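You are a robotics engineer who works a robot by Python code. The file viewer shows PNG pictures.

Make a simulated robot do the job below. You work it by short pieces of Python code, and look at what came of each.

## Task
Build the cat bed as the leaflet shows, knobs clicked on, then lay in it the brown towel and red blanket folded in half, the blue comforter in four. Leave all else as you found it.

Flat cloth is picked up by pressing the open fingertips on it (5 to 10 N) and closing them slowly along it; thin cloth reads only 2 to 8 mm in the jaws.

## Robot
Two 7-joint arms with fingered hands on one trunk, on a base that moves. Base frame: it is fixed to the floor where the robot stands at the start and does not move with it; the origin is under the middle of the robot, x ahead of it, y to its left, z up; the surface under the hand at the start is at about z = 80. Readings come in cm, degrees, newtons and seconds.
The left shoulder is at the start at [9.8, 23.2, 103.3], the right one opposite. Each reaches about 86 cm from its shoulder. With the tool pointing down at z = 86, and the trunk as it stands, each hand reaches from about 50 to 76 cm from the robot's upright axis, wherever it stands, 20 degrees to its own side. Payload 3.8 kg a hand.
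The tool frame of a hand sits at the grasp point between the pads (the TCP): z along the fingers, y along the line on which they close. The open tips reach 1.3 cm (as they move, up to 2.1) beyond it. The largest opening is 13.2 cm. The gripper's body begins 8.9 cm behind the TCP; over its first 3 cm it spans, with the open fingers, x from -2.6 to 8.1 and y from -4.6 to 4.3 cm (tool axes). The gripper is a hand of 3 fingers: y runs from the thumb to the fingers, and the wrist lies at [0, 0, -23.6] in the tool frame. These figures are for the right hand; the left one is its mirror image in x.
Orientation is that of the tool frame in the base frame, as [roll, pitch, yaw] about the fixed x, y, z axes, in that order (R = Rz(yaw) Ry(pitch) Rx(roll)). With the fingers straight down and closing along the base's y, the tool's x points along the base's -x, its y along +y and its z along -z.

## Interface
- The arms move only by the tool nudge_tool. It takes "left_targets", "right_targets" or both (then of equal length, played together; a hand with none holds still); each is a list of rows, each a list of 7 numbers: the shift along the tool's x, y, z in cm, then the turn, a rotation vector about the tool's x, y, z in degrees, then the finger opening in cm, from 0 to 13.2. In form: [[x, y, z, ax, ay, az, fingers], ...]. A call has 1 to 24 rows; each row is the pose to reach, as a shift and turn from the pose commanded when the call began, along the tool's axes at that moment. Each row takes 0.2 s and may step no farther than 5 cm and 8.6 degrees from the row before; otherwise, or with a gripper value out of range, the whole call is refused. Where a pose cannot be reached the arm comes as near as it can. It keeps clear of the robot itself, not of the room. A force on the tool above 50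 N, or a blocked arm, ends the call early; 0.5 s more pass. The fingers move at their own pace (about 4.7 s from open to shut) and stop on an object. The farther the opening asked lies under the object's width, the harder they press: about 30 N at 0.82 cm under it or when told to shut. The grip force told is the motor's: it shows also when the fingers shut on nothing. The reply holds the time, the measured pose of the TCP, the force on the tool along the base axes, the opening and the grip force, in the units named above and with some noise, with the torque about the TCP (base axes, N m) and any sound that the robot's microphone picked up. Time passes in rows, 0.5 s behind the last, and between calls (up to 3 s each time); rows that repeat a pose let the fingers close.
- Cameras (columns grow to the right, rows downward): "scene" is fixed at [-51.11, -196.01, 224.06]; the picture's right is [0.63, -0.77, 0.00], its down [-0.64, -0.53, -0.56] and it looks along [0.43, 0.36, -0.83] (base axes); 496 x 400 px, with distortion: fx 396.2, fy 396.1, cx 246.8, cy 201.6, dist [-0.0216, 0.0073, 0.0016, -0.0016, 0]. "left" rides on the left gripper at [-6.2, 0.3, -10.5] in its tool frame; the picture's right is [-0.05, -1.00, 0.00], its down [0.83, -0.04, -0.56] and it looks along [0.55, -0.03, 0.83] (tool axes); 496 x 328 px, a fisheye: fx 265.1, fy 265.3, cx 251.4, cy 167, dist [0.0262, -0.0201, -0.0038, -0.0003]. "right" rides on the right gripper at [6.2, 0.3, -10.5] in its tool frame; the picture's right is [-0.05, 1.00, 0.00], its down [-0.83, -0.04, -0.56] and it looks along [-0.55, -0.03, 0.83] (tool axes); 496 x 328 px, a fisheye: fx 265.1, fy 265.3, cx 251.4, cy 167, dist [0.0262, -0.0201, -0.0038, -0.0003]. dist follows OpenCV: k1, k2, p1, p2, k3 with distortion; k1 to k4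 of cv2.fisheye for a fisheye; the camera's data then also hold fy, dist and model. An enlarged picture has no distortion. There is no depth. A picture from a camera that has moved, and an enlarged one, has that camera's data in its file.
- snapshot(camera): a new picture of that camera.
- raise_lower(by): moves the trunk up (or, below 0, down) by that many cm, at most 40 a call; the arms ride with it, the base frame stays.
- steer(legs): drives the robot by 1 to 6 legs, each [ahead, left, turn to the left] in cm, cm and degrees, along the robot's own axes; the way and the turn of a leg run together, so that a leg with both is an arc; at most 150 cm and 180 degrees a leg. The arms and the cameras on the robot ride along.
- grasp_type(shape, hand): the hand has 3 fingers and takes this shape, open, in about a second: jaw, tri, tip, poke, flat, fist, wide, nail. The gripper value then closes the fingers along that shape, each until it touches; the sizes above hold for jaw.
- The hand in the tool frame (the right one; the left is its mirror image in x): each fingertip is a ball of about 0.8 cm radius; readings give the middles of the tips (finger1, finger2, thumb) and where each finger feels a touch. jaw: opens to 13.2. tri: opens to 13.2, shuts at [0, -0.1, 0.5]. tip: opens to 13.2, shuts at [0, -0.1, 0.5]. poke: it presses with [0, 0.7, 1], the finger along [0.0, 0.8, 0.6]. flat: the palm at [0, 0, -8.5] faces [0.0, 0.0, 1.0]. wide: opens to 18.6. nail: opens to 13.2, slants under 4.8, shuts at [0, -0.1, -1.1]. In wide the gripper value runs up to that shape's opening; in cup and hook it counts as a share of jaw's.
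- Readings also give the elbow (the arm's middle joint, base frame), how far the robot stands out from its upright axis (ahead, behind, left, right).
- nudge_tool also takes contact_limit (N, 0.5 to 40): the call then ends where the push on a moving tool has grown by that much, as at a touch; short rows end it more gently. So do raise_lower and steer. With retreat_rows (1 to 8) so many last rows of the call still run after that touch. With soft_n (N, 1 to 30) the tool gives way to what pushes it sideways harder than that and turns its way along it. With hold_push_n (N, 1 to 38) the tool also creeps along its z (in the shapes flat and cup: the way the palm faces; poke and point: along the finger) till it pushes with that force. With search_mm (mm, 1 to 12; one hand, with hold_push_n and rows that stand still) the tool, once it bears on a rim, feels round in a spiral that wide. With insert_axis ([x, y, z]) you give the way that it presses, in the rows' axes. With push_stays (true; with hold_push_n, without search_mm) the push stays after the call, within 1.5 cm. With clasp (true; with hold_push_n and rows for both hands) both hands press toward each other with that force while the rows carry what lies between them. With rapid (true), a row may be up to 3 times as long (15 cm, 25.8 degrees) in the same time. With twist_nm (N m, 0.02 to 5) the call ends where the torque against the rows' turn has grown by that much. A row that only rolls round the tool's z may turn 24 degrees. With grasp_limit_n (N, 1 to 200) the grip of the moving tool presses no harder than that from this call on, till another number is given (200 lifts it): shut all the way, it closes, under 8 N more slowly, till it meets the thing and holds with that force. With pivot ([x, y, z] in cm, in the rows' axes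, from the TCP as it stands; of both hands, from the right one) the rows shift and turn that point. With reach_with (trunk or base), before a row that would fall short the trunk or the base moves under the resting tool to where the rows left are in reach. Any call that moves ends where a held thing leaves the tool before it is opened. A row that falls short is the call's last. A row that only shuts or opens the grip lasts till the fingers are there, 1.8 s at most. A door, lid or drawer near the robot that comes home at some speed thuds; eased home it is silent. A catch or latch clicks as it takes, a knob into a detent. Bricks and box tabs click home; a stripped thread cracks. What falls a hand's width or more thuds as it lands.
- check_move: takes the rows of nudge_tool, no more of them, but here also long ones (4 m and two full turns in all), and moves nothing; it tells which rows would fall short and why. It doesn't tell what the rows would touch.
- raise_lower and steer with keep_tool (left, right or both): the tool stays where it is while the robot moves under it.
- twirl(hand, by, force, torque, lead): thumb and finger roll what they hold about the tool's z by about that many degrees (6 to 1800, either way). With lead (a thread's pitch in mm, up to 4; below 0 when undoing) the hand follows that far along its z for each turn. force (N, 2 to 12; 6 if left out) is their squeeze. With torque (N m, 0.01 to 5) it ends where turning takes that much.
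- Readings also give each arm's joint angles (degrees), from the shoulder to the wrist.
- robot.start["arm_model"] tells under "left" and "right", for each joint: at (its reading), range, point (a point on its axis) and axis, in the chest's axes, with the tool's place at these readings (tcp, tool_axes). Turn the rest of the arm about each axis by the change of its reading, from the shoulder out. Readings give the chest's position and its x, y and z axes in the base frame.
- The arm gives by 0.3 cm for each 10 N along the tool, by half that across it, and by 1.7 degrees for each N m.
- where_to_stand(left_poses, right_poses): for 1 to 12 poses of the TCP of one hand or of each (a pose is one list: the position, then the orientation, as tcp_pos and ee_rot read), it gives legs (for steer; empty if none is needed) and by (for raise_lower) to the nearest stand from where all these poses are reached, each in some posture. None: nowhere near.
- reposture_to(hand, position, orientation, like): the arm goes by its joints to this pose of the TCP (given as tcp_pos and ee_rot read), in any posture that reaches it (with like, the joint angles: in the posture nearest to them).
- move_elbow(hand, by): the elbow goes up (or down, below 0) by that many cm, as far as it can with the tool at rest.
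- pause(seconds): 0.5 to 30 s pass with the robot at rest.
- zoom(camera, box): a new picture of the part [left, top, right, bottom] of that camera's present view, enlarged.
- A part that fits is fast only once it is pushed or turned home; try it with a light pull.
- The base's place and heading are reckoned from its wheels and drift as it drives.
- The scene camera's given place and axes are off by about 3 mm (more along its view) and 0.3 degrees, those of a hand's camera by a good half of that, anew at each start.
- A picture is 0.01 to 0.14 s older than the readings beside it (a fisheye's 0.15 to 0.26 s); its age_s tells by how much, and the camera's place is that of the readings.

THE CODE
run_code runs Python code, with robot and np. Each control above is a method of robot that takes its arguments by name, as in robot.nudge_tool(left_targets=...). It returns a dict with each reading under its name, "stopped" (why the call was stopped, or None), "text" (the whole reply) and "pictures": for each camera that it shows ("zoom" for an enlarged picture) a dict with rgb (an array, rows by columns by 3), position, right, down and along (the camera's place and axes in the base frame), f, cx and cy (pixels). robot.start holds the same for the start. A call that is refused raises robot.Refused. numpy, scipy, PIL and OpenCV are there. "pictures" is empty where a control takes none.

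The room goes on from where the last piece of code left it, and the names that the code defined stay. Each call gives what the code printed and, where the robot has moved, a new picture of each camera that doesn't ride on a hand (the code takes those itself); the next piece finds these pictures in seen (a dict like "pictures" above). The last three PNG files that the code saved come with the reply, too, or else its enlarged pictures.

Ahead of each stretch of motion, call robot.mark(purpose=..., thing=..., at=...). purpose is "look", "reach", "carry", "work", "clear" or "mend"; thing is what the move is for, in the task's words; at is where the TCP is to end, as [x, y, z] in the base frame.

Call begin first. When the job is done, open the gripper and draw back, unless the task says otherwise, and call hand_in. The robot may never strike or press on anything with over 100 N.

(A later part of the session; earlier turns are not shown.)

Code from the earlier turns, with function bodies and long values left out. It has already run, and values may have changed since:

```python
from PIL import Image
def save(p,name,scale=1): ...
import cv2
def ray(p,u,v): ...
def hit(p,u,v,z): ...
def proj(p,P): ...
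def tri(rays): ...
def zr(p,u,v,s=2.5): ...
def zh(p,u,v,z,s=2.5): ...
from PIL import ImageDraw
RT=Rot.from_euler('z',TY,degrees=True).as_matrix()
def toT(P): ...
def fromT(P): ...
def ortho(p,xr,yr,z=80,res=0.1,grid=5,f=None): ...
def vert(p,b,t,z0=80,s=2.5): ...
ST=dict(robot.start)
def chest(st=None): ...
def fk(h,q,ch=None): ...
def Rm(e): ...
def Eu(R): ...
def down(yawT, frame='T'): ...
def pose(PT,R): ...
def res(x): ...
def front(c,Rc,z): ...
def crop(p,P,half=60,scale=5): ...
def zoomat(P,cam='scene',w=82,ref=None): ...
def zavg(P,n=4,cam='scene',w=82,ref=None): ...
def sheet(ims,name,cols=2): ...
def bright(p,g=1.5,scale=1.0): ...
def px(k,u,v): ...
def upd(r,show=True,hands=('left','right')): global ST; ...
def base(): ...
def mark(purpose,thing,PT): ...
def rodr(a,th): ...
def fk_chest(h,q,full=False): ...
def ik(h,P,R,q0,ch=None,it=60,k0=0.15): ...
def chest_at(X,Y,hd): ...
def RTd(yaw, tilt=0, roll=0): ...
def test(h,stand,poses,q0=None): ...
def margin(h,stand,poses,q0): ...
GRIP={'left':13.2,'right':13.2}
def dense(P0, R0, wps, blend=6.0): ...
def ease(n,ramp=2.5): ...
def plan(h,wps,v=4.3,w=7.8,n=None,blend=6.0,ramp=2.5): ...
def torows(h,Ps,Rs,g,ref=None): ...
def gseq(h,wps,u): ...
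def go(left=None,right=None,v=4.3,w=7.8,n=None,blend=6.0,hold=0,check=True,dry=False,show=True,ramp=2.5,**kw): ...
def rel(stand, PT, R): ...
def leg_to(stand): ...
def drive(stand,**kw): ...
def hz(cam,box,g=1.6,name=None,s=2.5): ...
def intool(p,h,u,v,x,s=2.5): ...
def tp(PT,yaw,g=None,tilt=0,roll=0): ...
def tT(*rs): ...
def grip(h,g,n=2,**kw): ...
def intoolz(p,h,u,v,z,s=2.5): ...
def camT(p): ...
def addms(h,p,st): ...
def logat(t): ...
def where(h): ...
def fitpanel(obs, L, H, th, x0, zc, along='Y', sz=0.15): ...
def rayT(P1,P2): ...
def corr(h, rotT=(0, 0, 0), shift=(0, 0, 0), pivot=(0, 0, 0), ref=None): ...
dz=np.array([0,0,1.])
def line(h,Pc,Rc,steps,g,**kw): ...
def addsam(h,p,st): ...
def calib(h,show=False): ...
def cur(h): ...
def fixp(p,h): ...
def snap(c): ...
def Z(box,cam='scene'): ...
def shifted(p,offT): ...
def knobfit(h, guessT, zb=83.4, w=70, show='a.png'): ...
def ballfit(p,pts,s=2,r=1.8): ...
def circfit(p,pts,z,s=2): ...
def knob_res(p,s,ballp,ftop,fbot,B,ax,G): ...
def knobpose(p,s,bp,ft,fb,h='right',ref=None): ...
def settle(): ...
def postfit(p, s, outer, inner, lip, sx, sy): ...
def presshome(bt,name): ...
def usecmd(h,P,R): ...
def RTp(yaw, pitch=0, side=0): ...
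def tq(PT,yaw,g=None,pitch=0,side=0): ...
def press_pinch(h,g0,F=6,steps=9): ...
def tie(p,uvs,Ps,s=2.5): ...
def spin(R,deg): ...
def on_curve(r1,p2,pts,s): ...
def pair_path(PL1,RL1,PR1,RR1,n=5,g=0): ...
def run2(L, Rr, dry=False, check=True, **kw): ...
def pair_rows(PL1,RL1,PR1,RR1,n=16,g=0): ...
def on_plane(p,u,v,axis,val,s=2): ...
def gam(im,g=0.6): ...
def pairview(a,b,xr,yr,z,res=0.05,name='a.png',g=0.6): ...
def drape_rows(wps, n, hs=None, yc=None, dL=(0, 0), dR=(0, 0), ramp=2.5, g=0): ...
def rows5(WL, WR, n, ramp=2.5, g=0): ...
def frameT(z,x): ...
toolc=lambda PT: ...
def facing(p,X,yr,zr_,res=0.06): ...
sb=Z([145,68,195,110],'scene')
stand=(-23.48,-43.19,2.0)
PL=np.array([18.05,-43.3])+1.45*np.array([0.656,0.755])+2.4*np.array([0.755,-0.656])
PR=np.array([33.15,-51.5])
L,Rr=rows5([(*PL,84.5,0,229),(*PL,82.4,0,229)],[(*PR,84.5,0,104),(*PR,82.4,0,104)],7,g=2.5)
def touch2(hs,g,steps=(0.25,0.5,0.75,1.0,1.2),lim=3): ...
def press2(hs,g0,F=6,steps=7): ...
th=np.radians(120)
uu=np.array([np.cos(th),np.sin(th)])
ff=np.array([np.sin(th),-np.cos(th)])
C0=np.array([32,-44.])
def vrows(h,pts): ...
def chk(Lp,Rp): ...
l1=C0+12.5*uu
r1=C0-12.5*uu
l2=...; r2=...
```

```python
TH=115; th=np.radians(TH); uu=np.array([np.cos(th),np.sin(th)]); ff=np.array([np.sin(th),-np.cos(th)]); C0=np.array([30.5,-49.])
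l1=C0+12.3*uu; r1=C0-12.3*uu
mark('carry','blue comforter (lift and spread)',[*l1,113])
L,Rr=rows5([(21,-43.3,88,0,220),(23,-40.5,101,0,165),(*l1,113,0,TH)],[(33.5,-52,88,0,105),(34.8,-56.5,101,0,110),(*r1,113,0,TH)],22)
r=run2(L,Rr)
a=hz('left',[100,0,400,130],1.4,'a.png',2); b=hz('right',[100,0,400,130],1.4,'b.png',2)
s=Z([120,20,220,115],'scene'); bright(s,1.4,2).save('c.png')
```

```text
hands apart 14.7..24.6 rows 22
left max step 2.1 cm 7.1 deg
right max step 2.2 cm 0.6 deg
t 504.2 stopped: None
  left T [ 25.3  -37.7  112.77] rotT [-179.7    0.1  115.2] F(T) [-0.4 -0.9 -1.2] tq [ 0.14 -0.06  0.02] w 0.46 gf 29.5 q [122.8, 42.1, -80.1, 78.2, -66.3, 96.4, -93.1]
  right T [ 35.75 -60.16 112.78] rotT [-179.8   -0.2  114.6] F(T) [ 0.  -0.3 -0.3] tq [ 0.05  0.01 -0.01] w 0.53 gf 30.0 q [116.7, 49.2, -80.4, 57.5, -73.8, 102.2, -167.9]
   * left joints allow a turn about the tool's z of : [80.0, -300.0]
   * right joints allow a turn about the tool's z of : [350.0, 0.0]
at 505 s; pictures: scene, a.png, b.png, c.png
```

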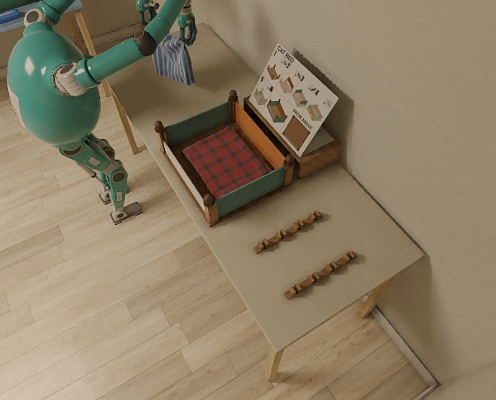

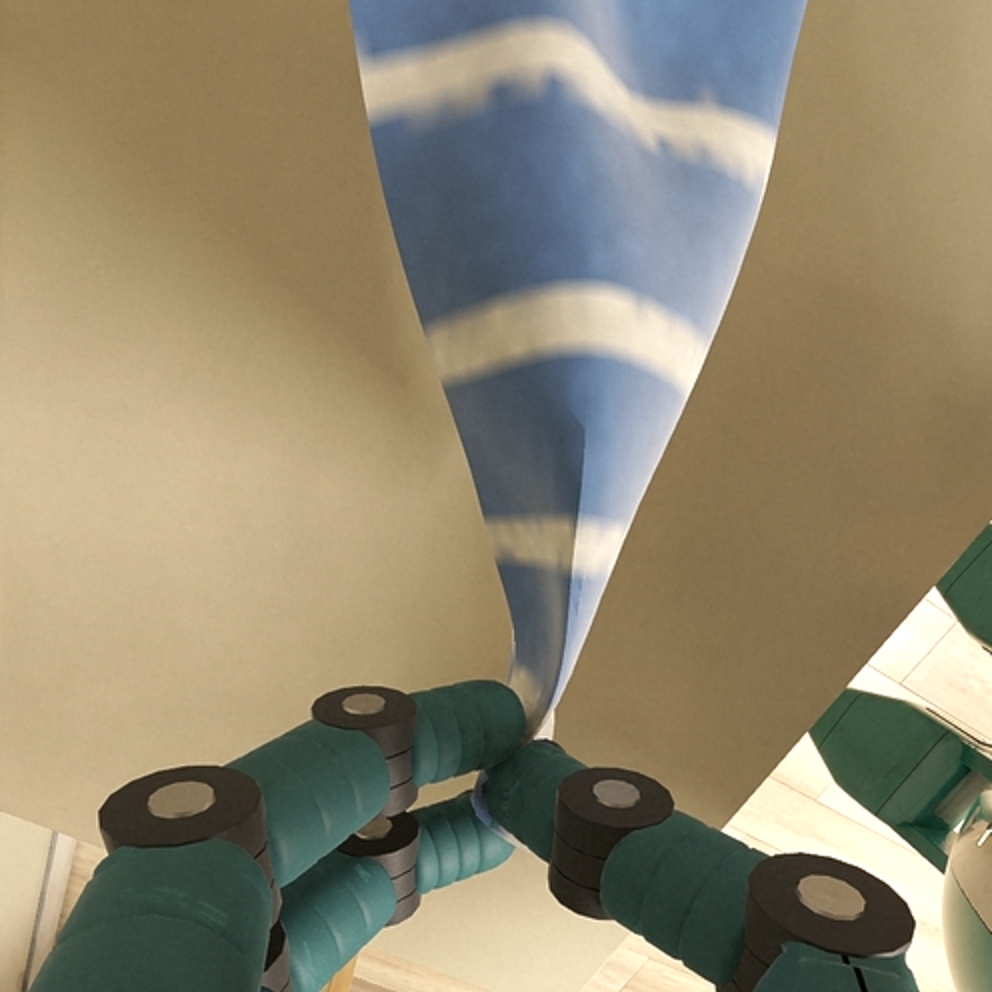

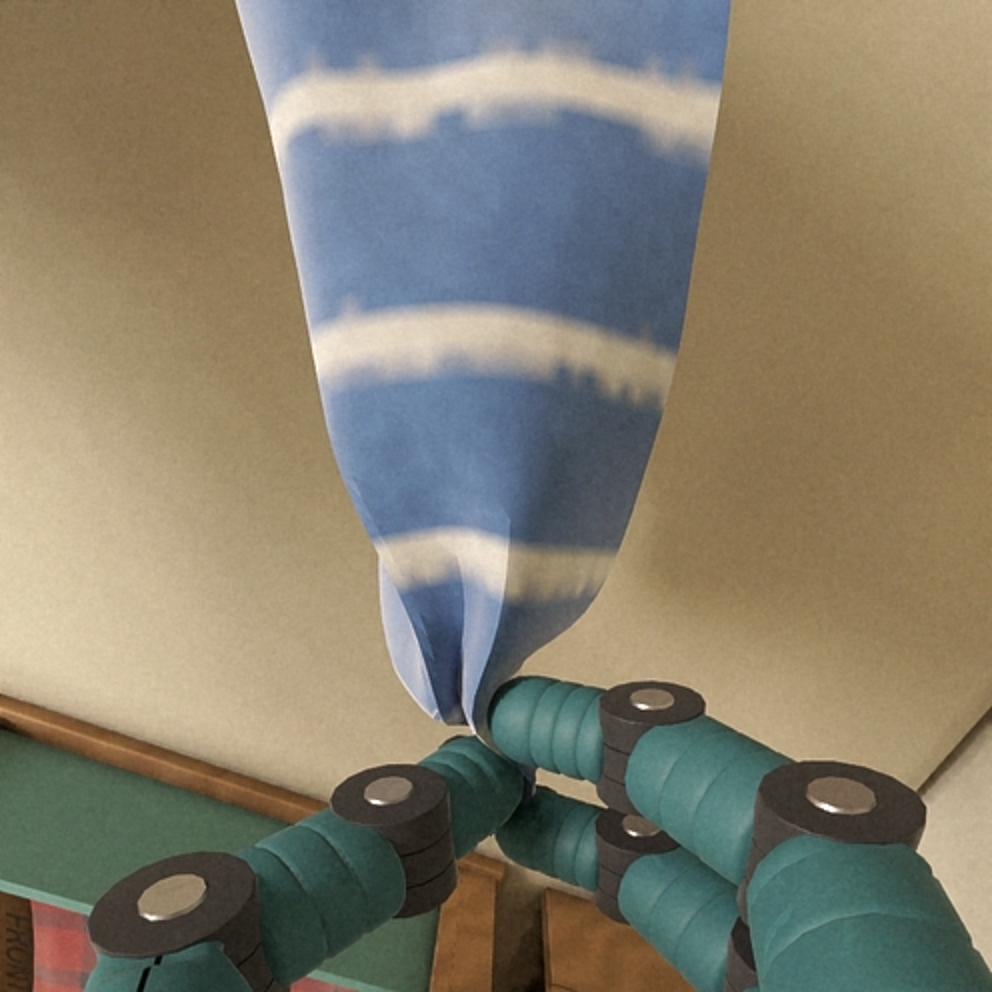

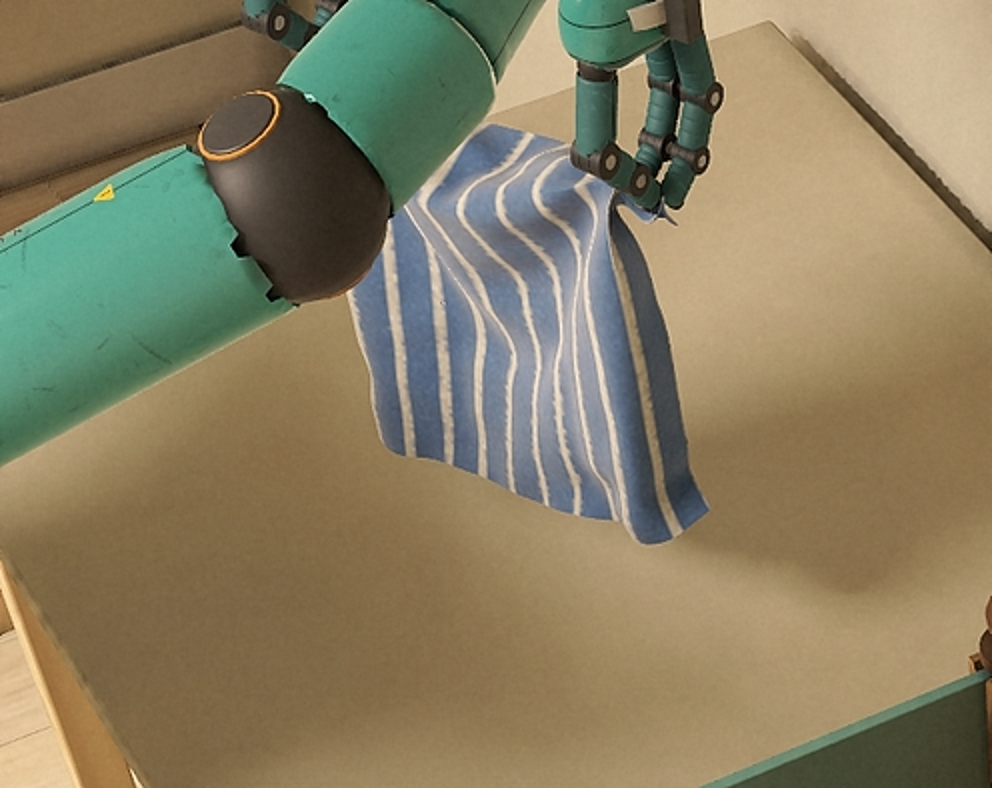

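```python
o2=np.array([35.75,-52.3])-toT(zh(sb,857,378,80.2,2))[:2]; o1=np.array([18.05,-43.3])-toT(zh(sb,175,413,80.2,2))[:2]; print(o1,o2)
ob=(o1+o2)/2
s=Z([135,25,205,95],'scene'); bright(s,1.4,2).save('c.png'); so=shifted(s,np.array([*ob,0.3]))
def to_uf(PT): d_=np.array(PT[:2])-C0; return np.array([d_@uu,d_@ff,PT[2]]).round(1)
def facing_uf(p,f0,ur,zr_,res=0.05):
    us=np.arange(ur[1],ur[0],-res); zs=np.arange(zr_[1],zr_[0],-res); Zg,Ug=np.meshgrid(zs,us,indexing='ij')
    XY=C0+Ug.ravel()[:,None]*uu+f0*ff; uv=proj(p,fromT(np.c_[XY,Zg.ravel()])).reshape(Zg.shape+(2,)).astype(np.float32)
    im=Image.fromarray(cv2.remap(np.asarray(p['rgb']).astype(np.uint8),uv[...,0],uv[...,1],cv2.INTER_CUBIC)); d_=ImageDraw.Draw(im,'RGBA')
    for z in np.arange(np.ceil(zr_[0]/5)*5,zr_[1],5): r_=(zr_[1]-z)/res; d_.line([(0,r_),(im.width,r_)],fill=(255,255,255,70)); d_.text((2,r_-10),'%g'%z,fill=(255,255,0,255))
    for y in np.arange(np.ceil(ur[0]/5)*5,ur[1],5): c_=(ur[1]-y)/res; d_.line([(c_,0),(c_,im.height)],fill=(255,255,255,70)); d_.text((c_+2,2),'%g'%y,fill=(255,255,0,255))
    return im
gam(facing_uf(so,-2,(-22,22),(78,116)),0.8).save('a.png')
```

```text
[-0.33 -2.78] [-0.27 -2.8 ]
at 508 s; pictures: c.png, a.png
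```

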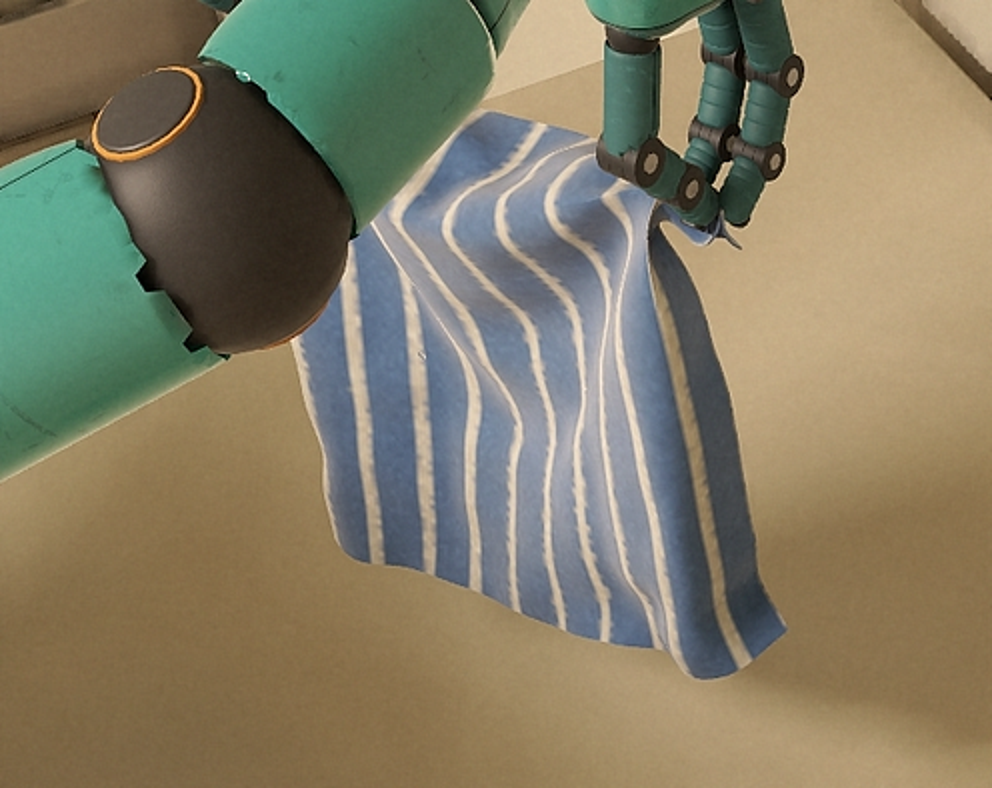

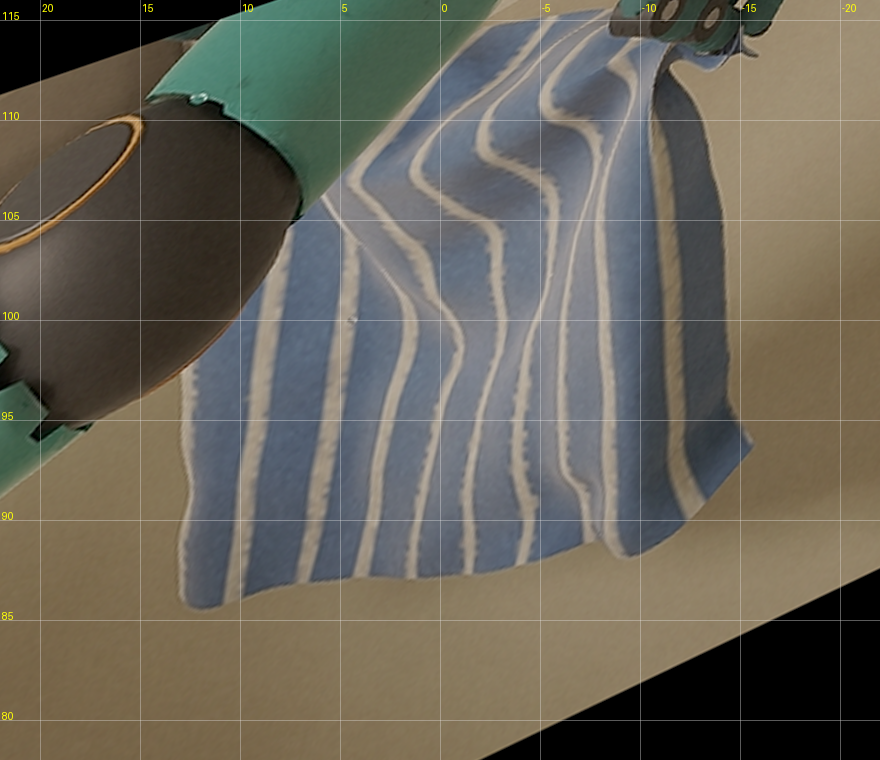

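```python
def ufrows(wps,n,hs=12.6,u0=0,yawL=None,yawR=None,g=0,ramp=2.5,dl=(0,0,0),dr=(0,0,0)):
    WL=[(*(C0+(u0+hs+dl[0])*uu+(f_+dl[1])*ff),z+dl[2],0,yawL or TH) for f_,z in wps]; WR=[(*(C0+(u0-hs+dr[0])*uu+(f_+dr[1])*ff),z+dr[2],0,yawR or TH) for f_,z in wps]
    return rows5(WL,WR,n,g=g,ramp=ramp)
def ortho_uf(p,ur,fr,z=80.5,res=0.04):
    # picture with the fingers' side up and the left hand to the left
    return ortho(p,fr,ur,z,res,f=lambda Q:fromT(np.c_[C0+Q[:,1:2]*uu+Q[:,0:1]*ff,Q[:,2]]))
mark('work','blue comforter (lay the lower half on the table)',[*(C0+12.6*uu-12*ff),98.7])
L,Rr=ufrows([(-0.4,106.3),(-3,104.3),(-7,102.4),(-12,98.6)],16)
r=run2(L,Rr)
a=hz('left',[60,0,440,100],1.4); b=hz('right',[60,0,440,100],1.4)
s=Z([135,45,215,115],'scene'); bright(s,1.4,2).save('c.png'); so=shifted(s,np.array([*ob,0.3]))
A=gam(ortho_uf(a,(-20,20),(-20,5)),0.8); Bm=gam(ortho_uf(b,(-20,20),(-20,5)),0.8)
im=Image.new('RGB',(A.width,A.height*2+4)); im.paste(A,(0,0)); im.paste(Bm,(0,A.height+4)); im.save('a.png')
```

```text
hands apart 24.8..25.3 rows 16
left max step 1.6 cm 0.2 deg
right max step 1.6 cm 0.2 deg
t 511.6 stopped: None
  left T [ 14.31 -42.69  98.54] rotT [179.9  -0.1 114.9] F(T) [-0.3 -0.7 -0.9] tq [ 0.1  -0.04  0.03] w 0.46 gf 29.7 q [115.1, 38.8, -85.7, 107.3, -75.7, 78.2, -66.5]
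  right T [ 25.02 -65.6   98.63] rotT [-179.9   -0.1  115.1] F(T) [ 0.  -0.3 -0.2] tq [0.04 0.01 0.01] w 0.53 gf 30.0 q [101.5, 71.9, -82.8, 102.5, -78.2, 83.6, -151.7]
   * left joints allow a turn about the tool's z of : [100.0, -290.0]
   * right joints allow a turn about the tool's z of : [330.0, -20.0]
at 512 s; pictures: scene, c.png, a.png
```

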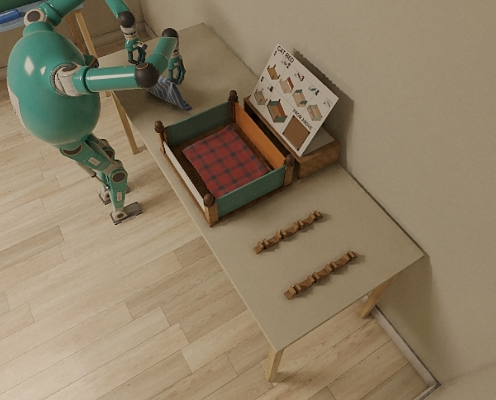

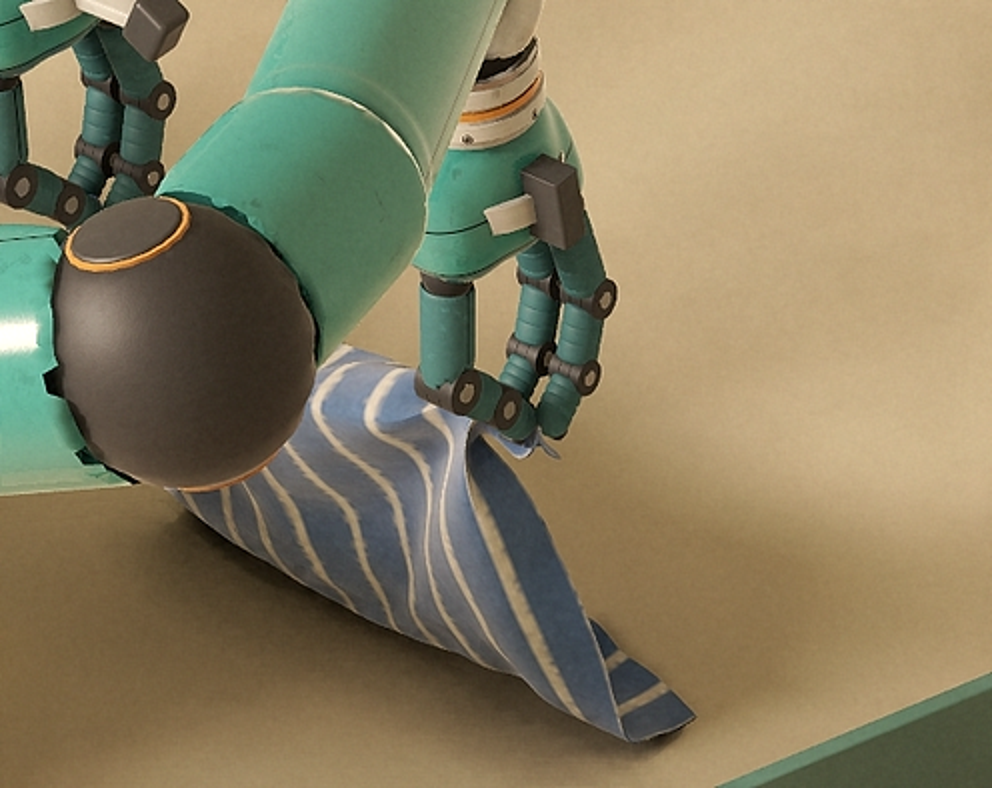

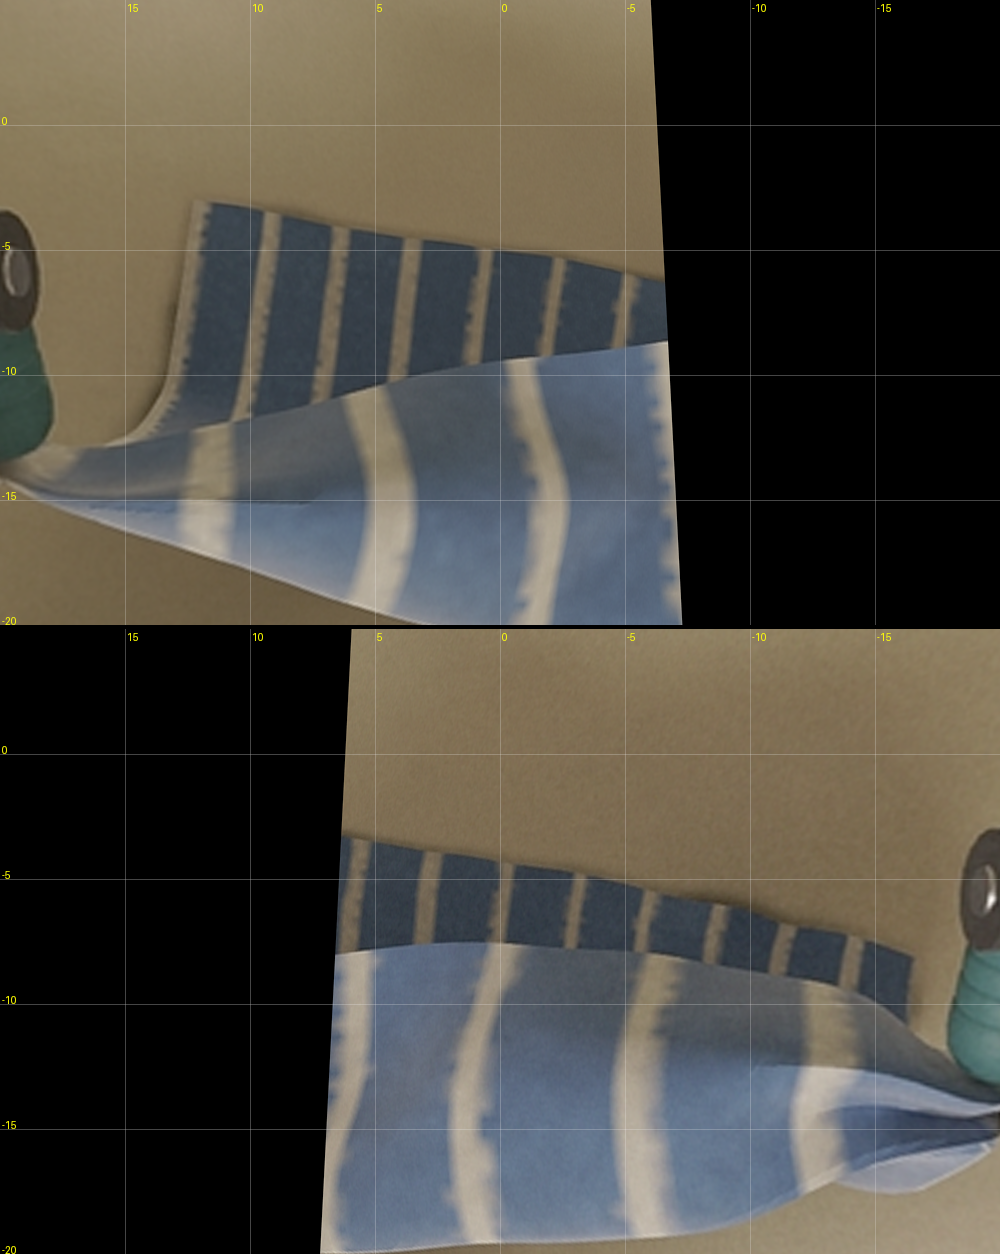

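```python
s=Z([165,75,190,97],'scene'); bright(s,1.5,2).save('c.png')
b=hz('right',[180,70,310,200],1.6,'b.png',2)
a=hz('left',[190,70,320,200],1.6,'a.png',2)
```

```text
at 515 s; pictures: c.png, b.png, a.png
```

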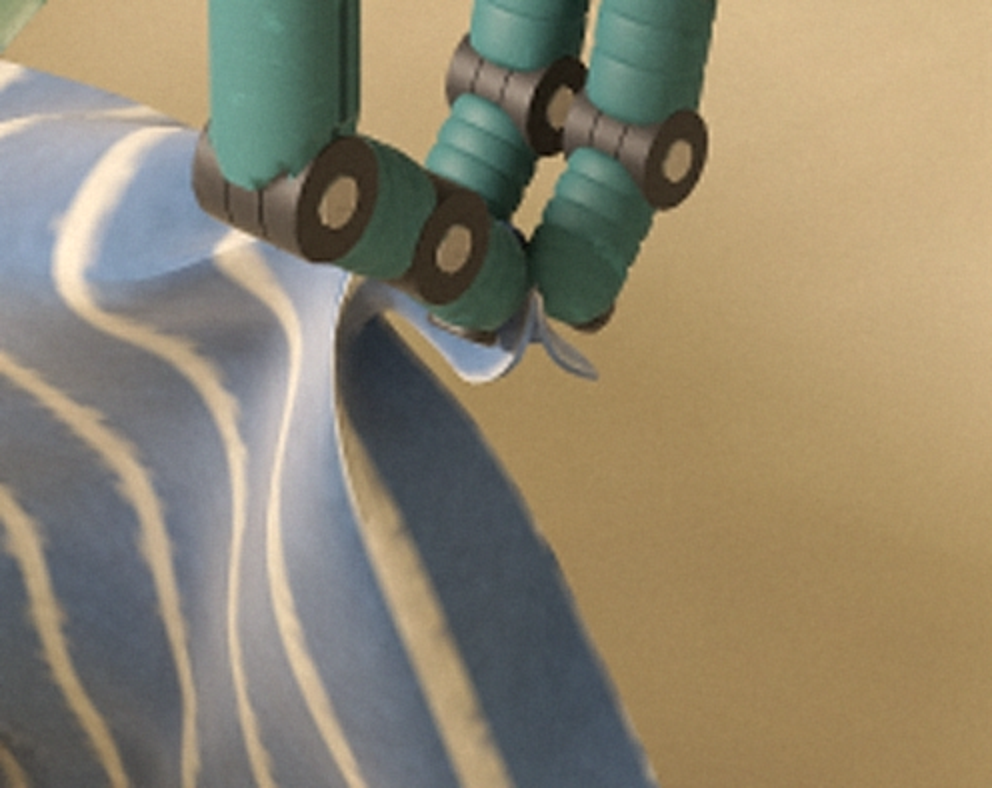

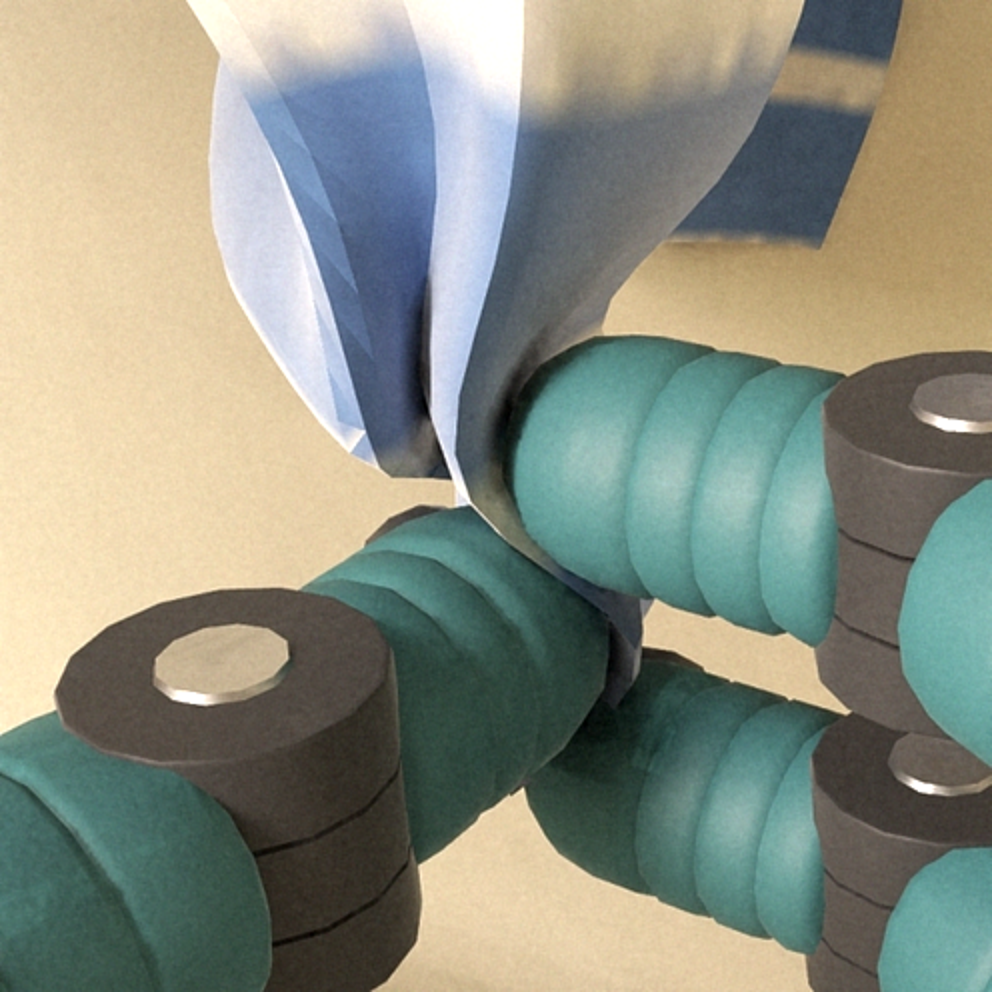

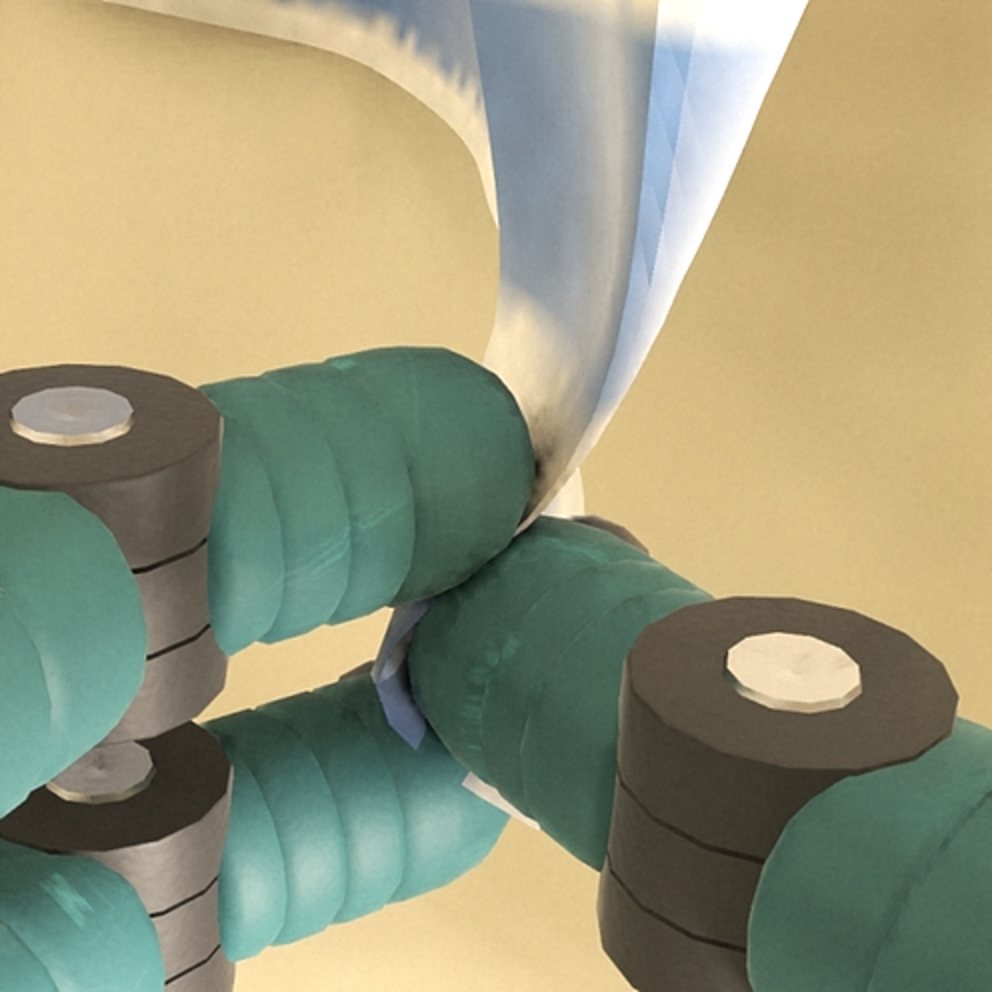

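```python
cL=C0+12.3*uu-3.05*ff; cR=C0-16.5*uu-8.1*ff
TH2=TH-11.2; t2=np.radians(TH2); u2=np.array([np.cos(t2),np.sin(t2)]); f2=np.array([np.sin(t2),-np.cos(t2)]); print(cL,cR,(cL-cR)@u2,(cL-cR)@f2)
wl=lambda du,f_,z:(*(cL+du*u2+f_*f2),z,0,TH2)
wr=lambda du,f_,z:(*(cR+du*u2+f_*f2),z,0,TH2)
mark('work','blue comforter (first fold)',wl(-1.7,-5.5,83)[:3])
L,Rr=rows5([wl(-1.6,-12.3,95),wl(-1.7,-15.2,91.2)],[wr(2.3,-10,94),wr(1.9,-14.7,89.8)],9)
L2,R2=None,None
r=run2(L,Rr)
a=hz('left',[60,0,440,100],1.4); b=hz('right',[60,0,440,100],1.4)
cM=(cL+cR)/2
def ortho2(p,ur,fr,z=80.5,res=0.04): return ortho(p,fr,ur,z,res,f=lambda Q:fromT(np.c_[cM+Q[:,1:2]*u2+Q[:,0:1]*f2,Q[:,2]]))
def pv2(a,b,ur=(-20,20),fr=(-20,5),z=80.5,name='a.png'):
    A=gam(ortho2(a,ur,fr,z),0.8); Bm=gam(ortho2(b,ur,fr,z),0.8)
    im=Image.new('RGB',(A.width,A.height*2+4)); im.paste(A,(0,0)); im.paste(Bm,(0,A.height+4)); im.save(name)
pv2(a,b)
s=Z([135,55,205,120],'scene'); bright(s,1.4,2).save('c.png')
```

```text
[ 22.54 -39.14] [ 30.13 -67.38] 29.232391947717577 -0.6401257806217735
hands apart 25.3..25.7 rows 9
left max step 1.7 cm 3.6 deg
right max step 2.2 cm 3.6 deg
t 517.7 stopped: None
  left T [  8.2  -44.35  91.2 ] rotT [179.8  -0.1 103.7] F(T) [-0.6 -0.5 -0.8] tq [ 0.07 -0.08  0.02] w 0.46 gf 29.6 q [111.1, 32.3, -90.7, 116.5, -86.1, 71.6, -62.5]
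  right T [ 15.35 -69.05  89.74] rotT [-179.9    0.   104.2] F(T) [-0.  -0.2 -0.2] tq [0.03 0.01 0.01] w 0.53 gf 30.4 q [90.9, 83.6, -87.3, 125.0, -89.8, 71.6, -131.4]
   * left joints allow a turn about the tool's z of : [110.0, -330.0]
   * right joints allow a turn about the tool's z of : [300.0, -40.0]
at 518 s; pictures: scene, a.png, c.png
```

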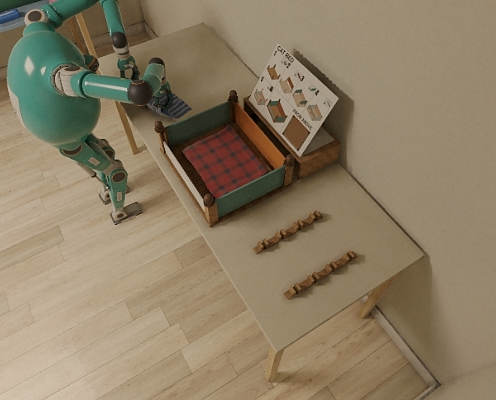

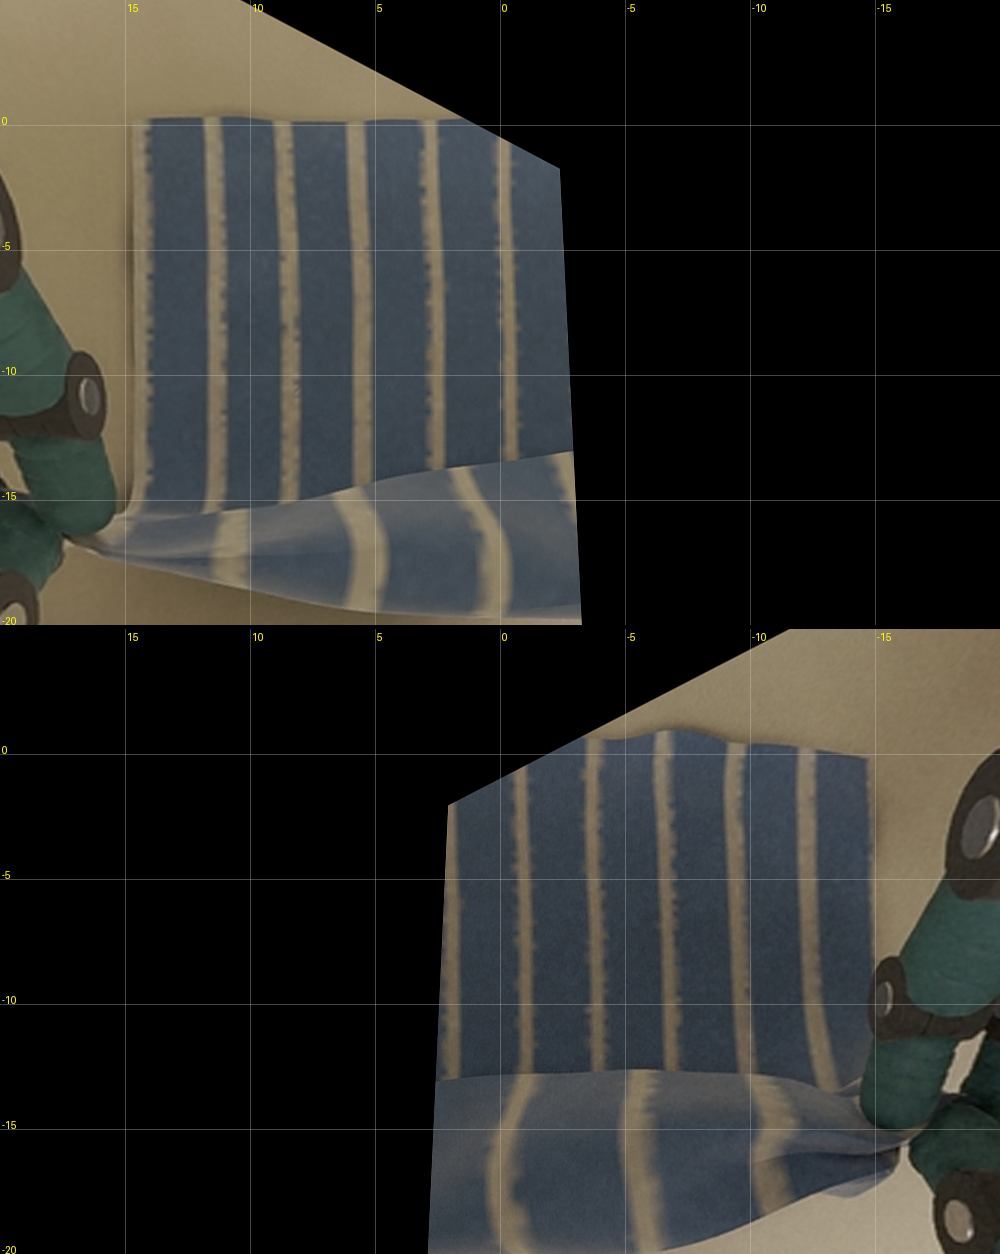

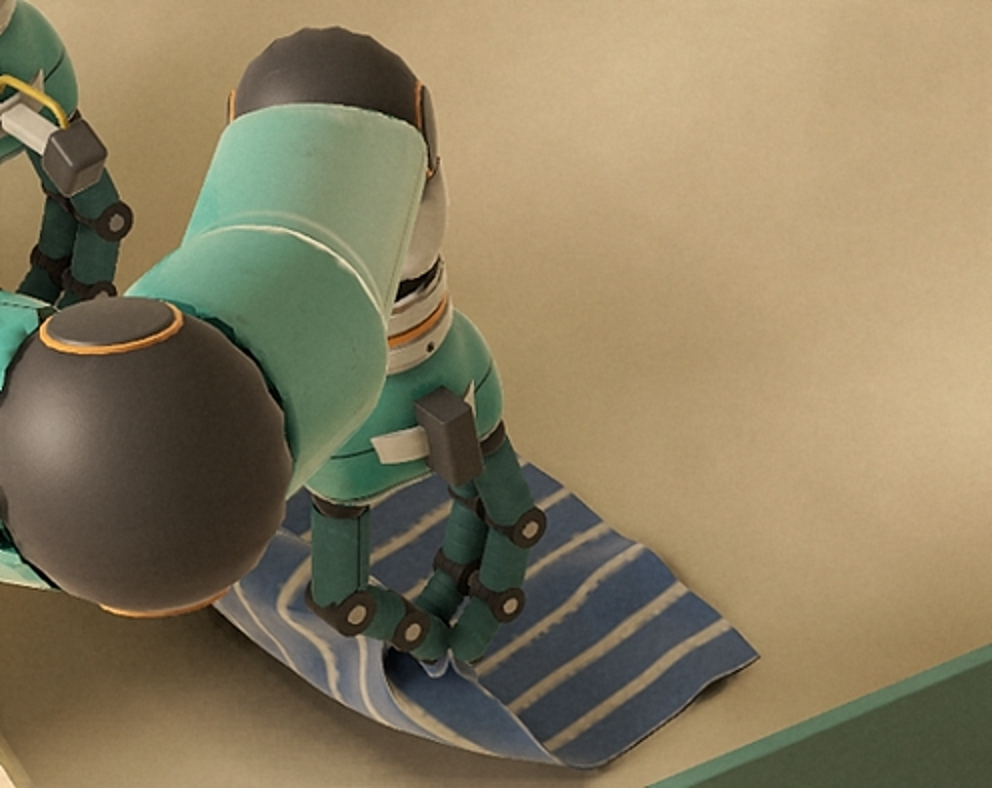

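```python
L,Rr=rows5([wl(-1.55,-14.2,89.8),wl(-1.5,-10,86.3),wl(-1.5,-5.5,83.0)],[wr(1.6,-14.2,88.3),wr(1.5,-10,85.3),wr(1.4,-5.5,82.9)],11)
r=run2(L,Rr)
a=hz('left',[60,0,440,160],1.4,'b.png',2); b=hz('right',[60,0,440,160],1.4)
pv2(a,b,z=80.8)
s=Z([145,60,205,120],'scene'); bright(s,1.4,2).save('c.png')
```

```text
hands apart 25.9..26.3 rows 11
left max step 1.5 cm 0.2 deg
right max step 1.4 cm 0.3 deg
t 523.6 stopped: None
  left T [ 17.48 -42.    82.98] rotT [-179.6    0.3  103.7] F(T) [-0.5 -0.9 -0.7] tq [ 0.14 -0.08  0.03] w 0.46 gf 29.5 q [101.2, 32.0, -95.7, 98.3, -90.6, 67.1, -81.1]
  right T [ 24.51 -67.32  82.93] rotT [179.6   0.  103.7] F(T) [-0.1 -0.1 -0.1] tq [0.02 0.01 0.01] w 0.53 gf 30.3 q [87.3, 67.8, -89.7, 101.3, -91.6, 67.0, -139.1]
   * left joints allow a turn about the tool's z of : [90.0, -250.0]
   * right joints allow a turn about the tool's z of : [310.0, -30.0]
at 524 s; pictures: scene, b.png, a.png, c.png
```

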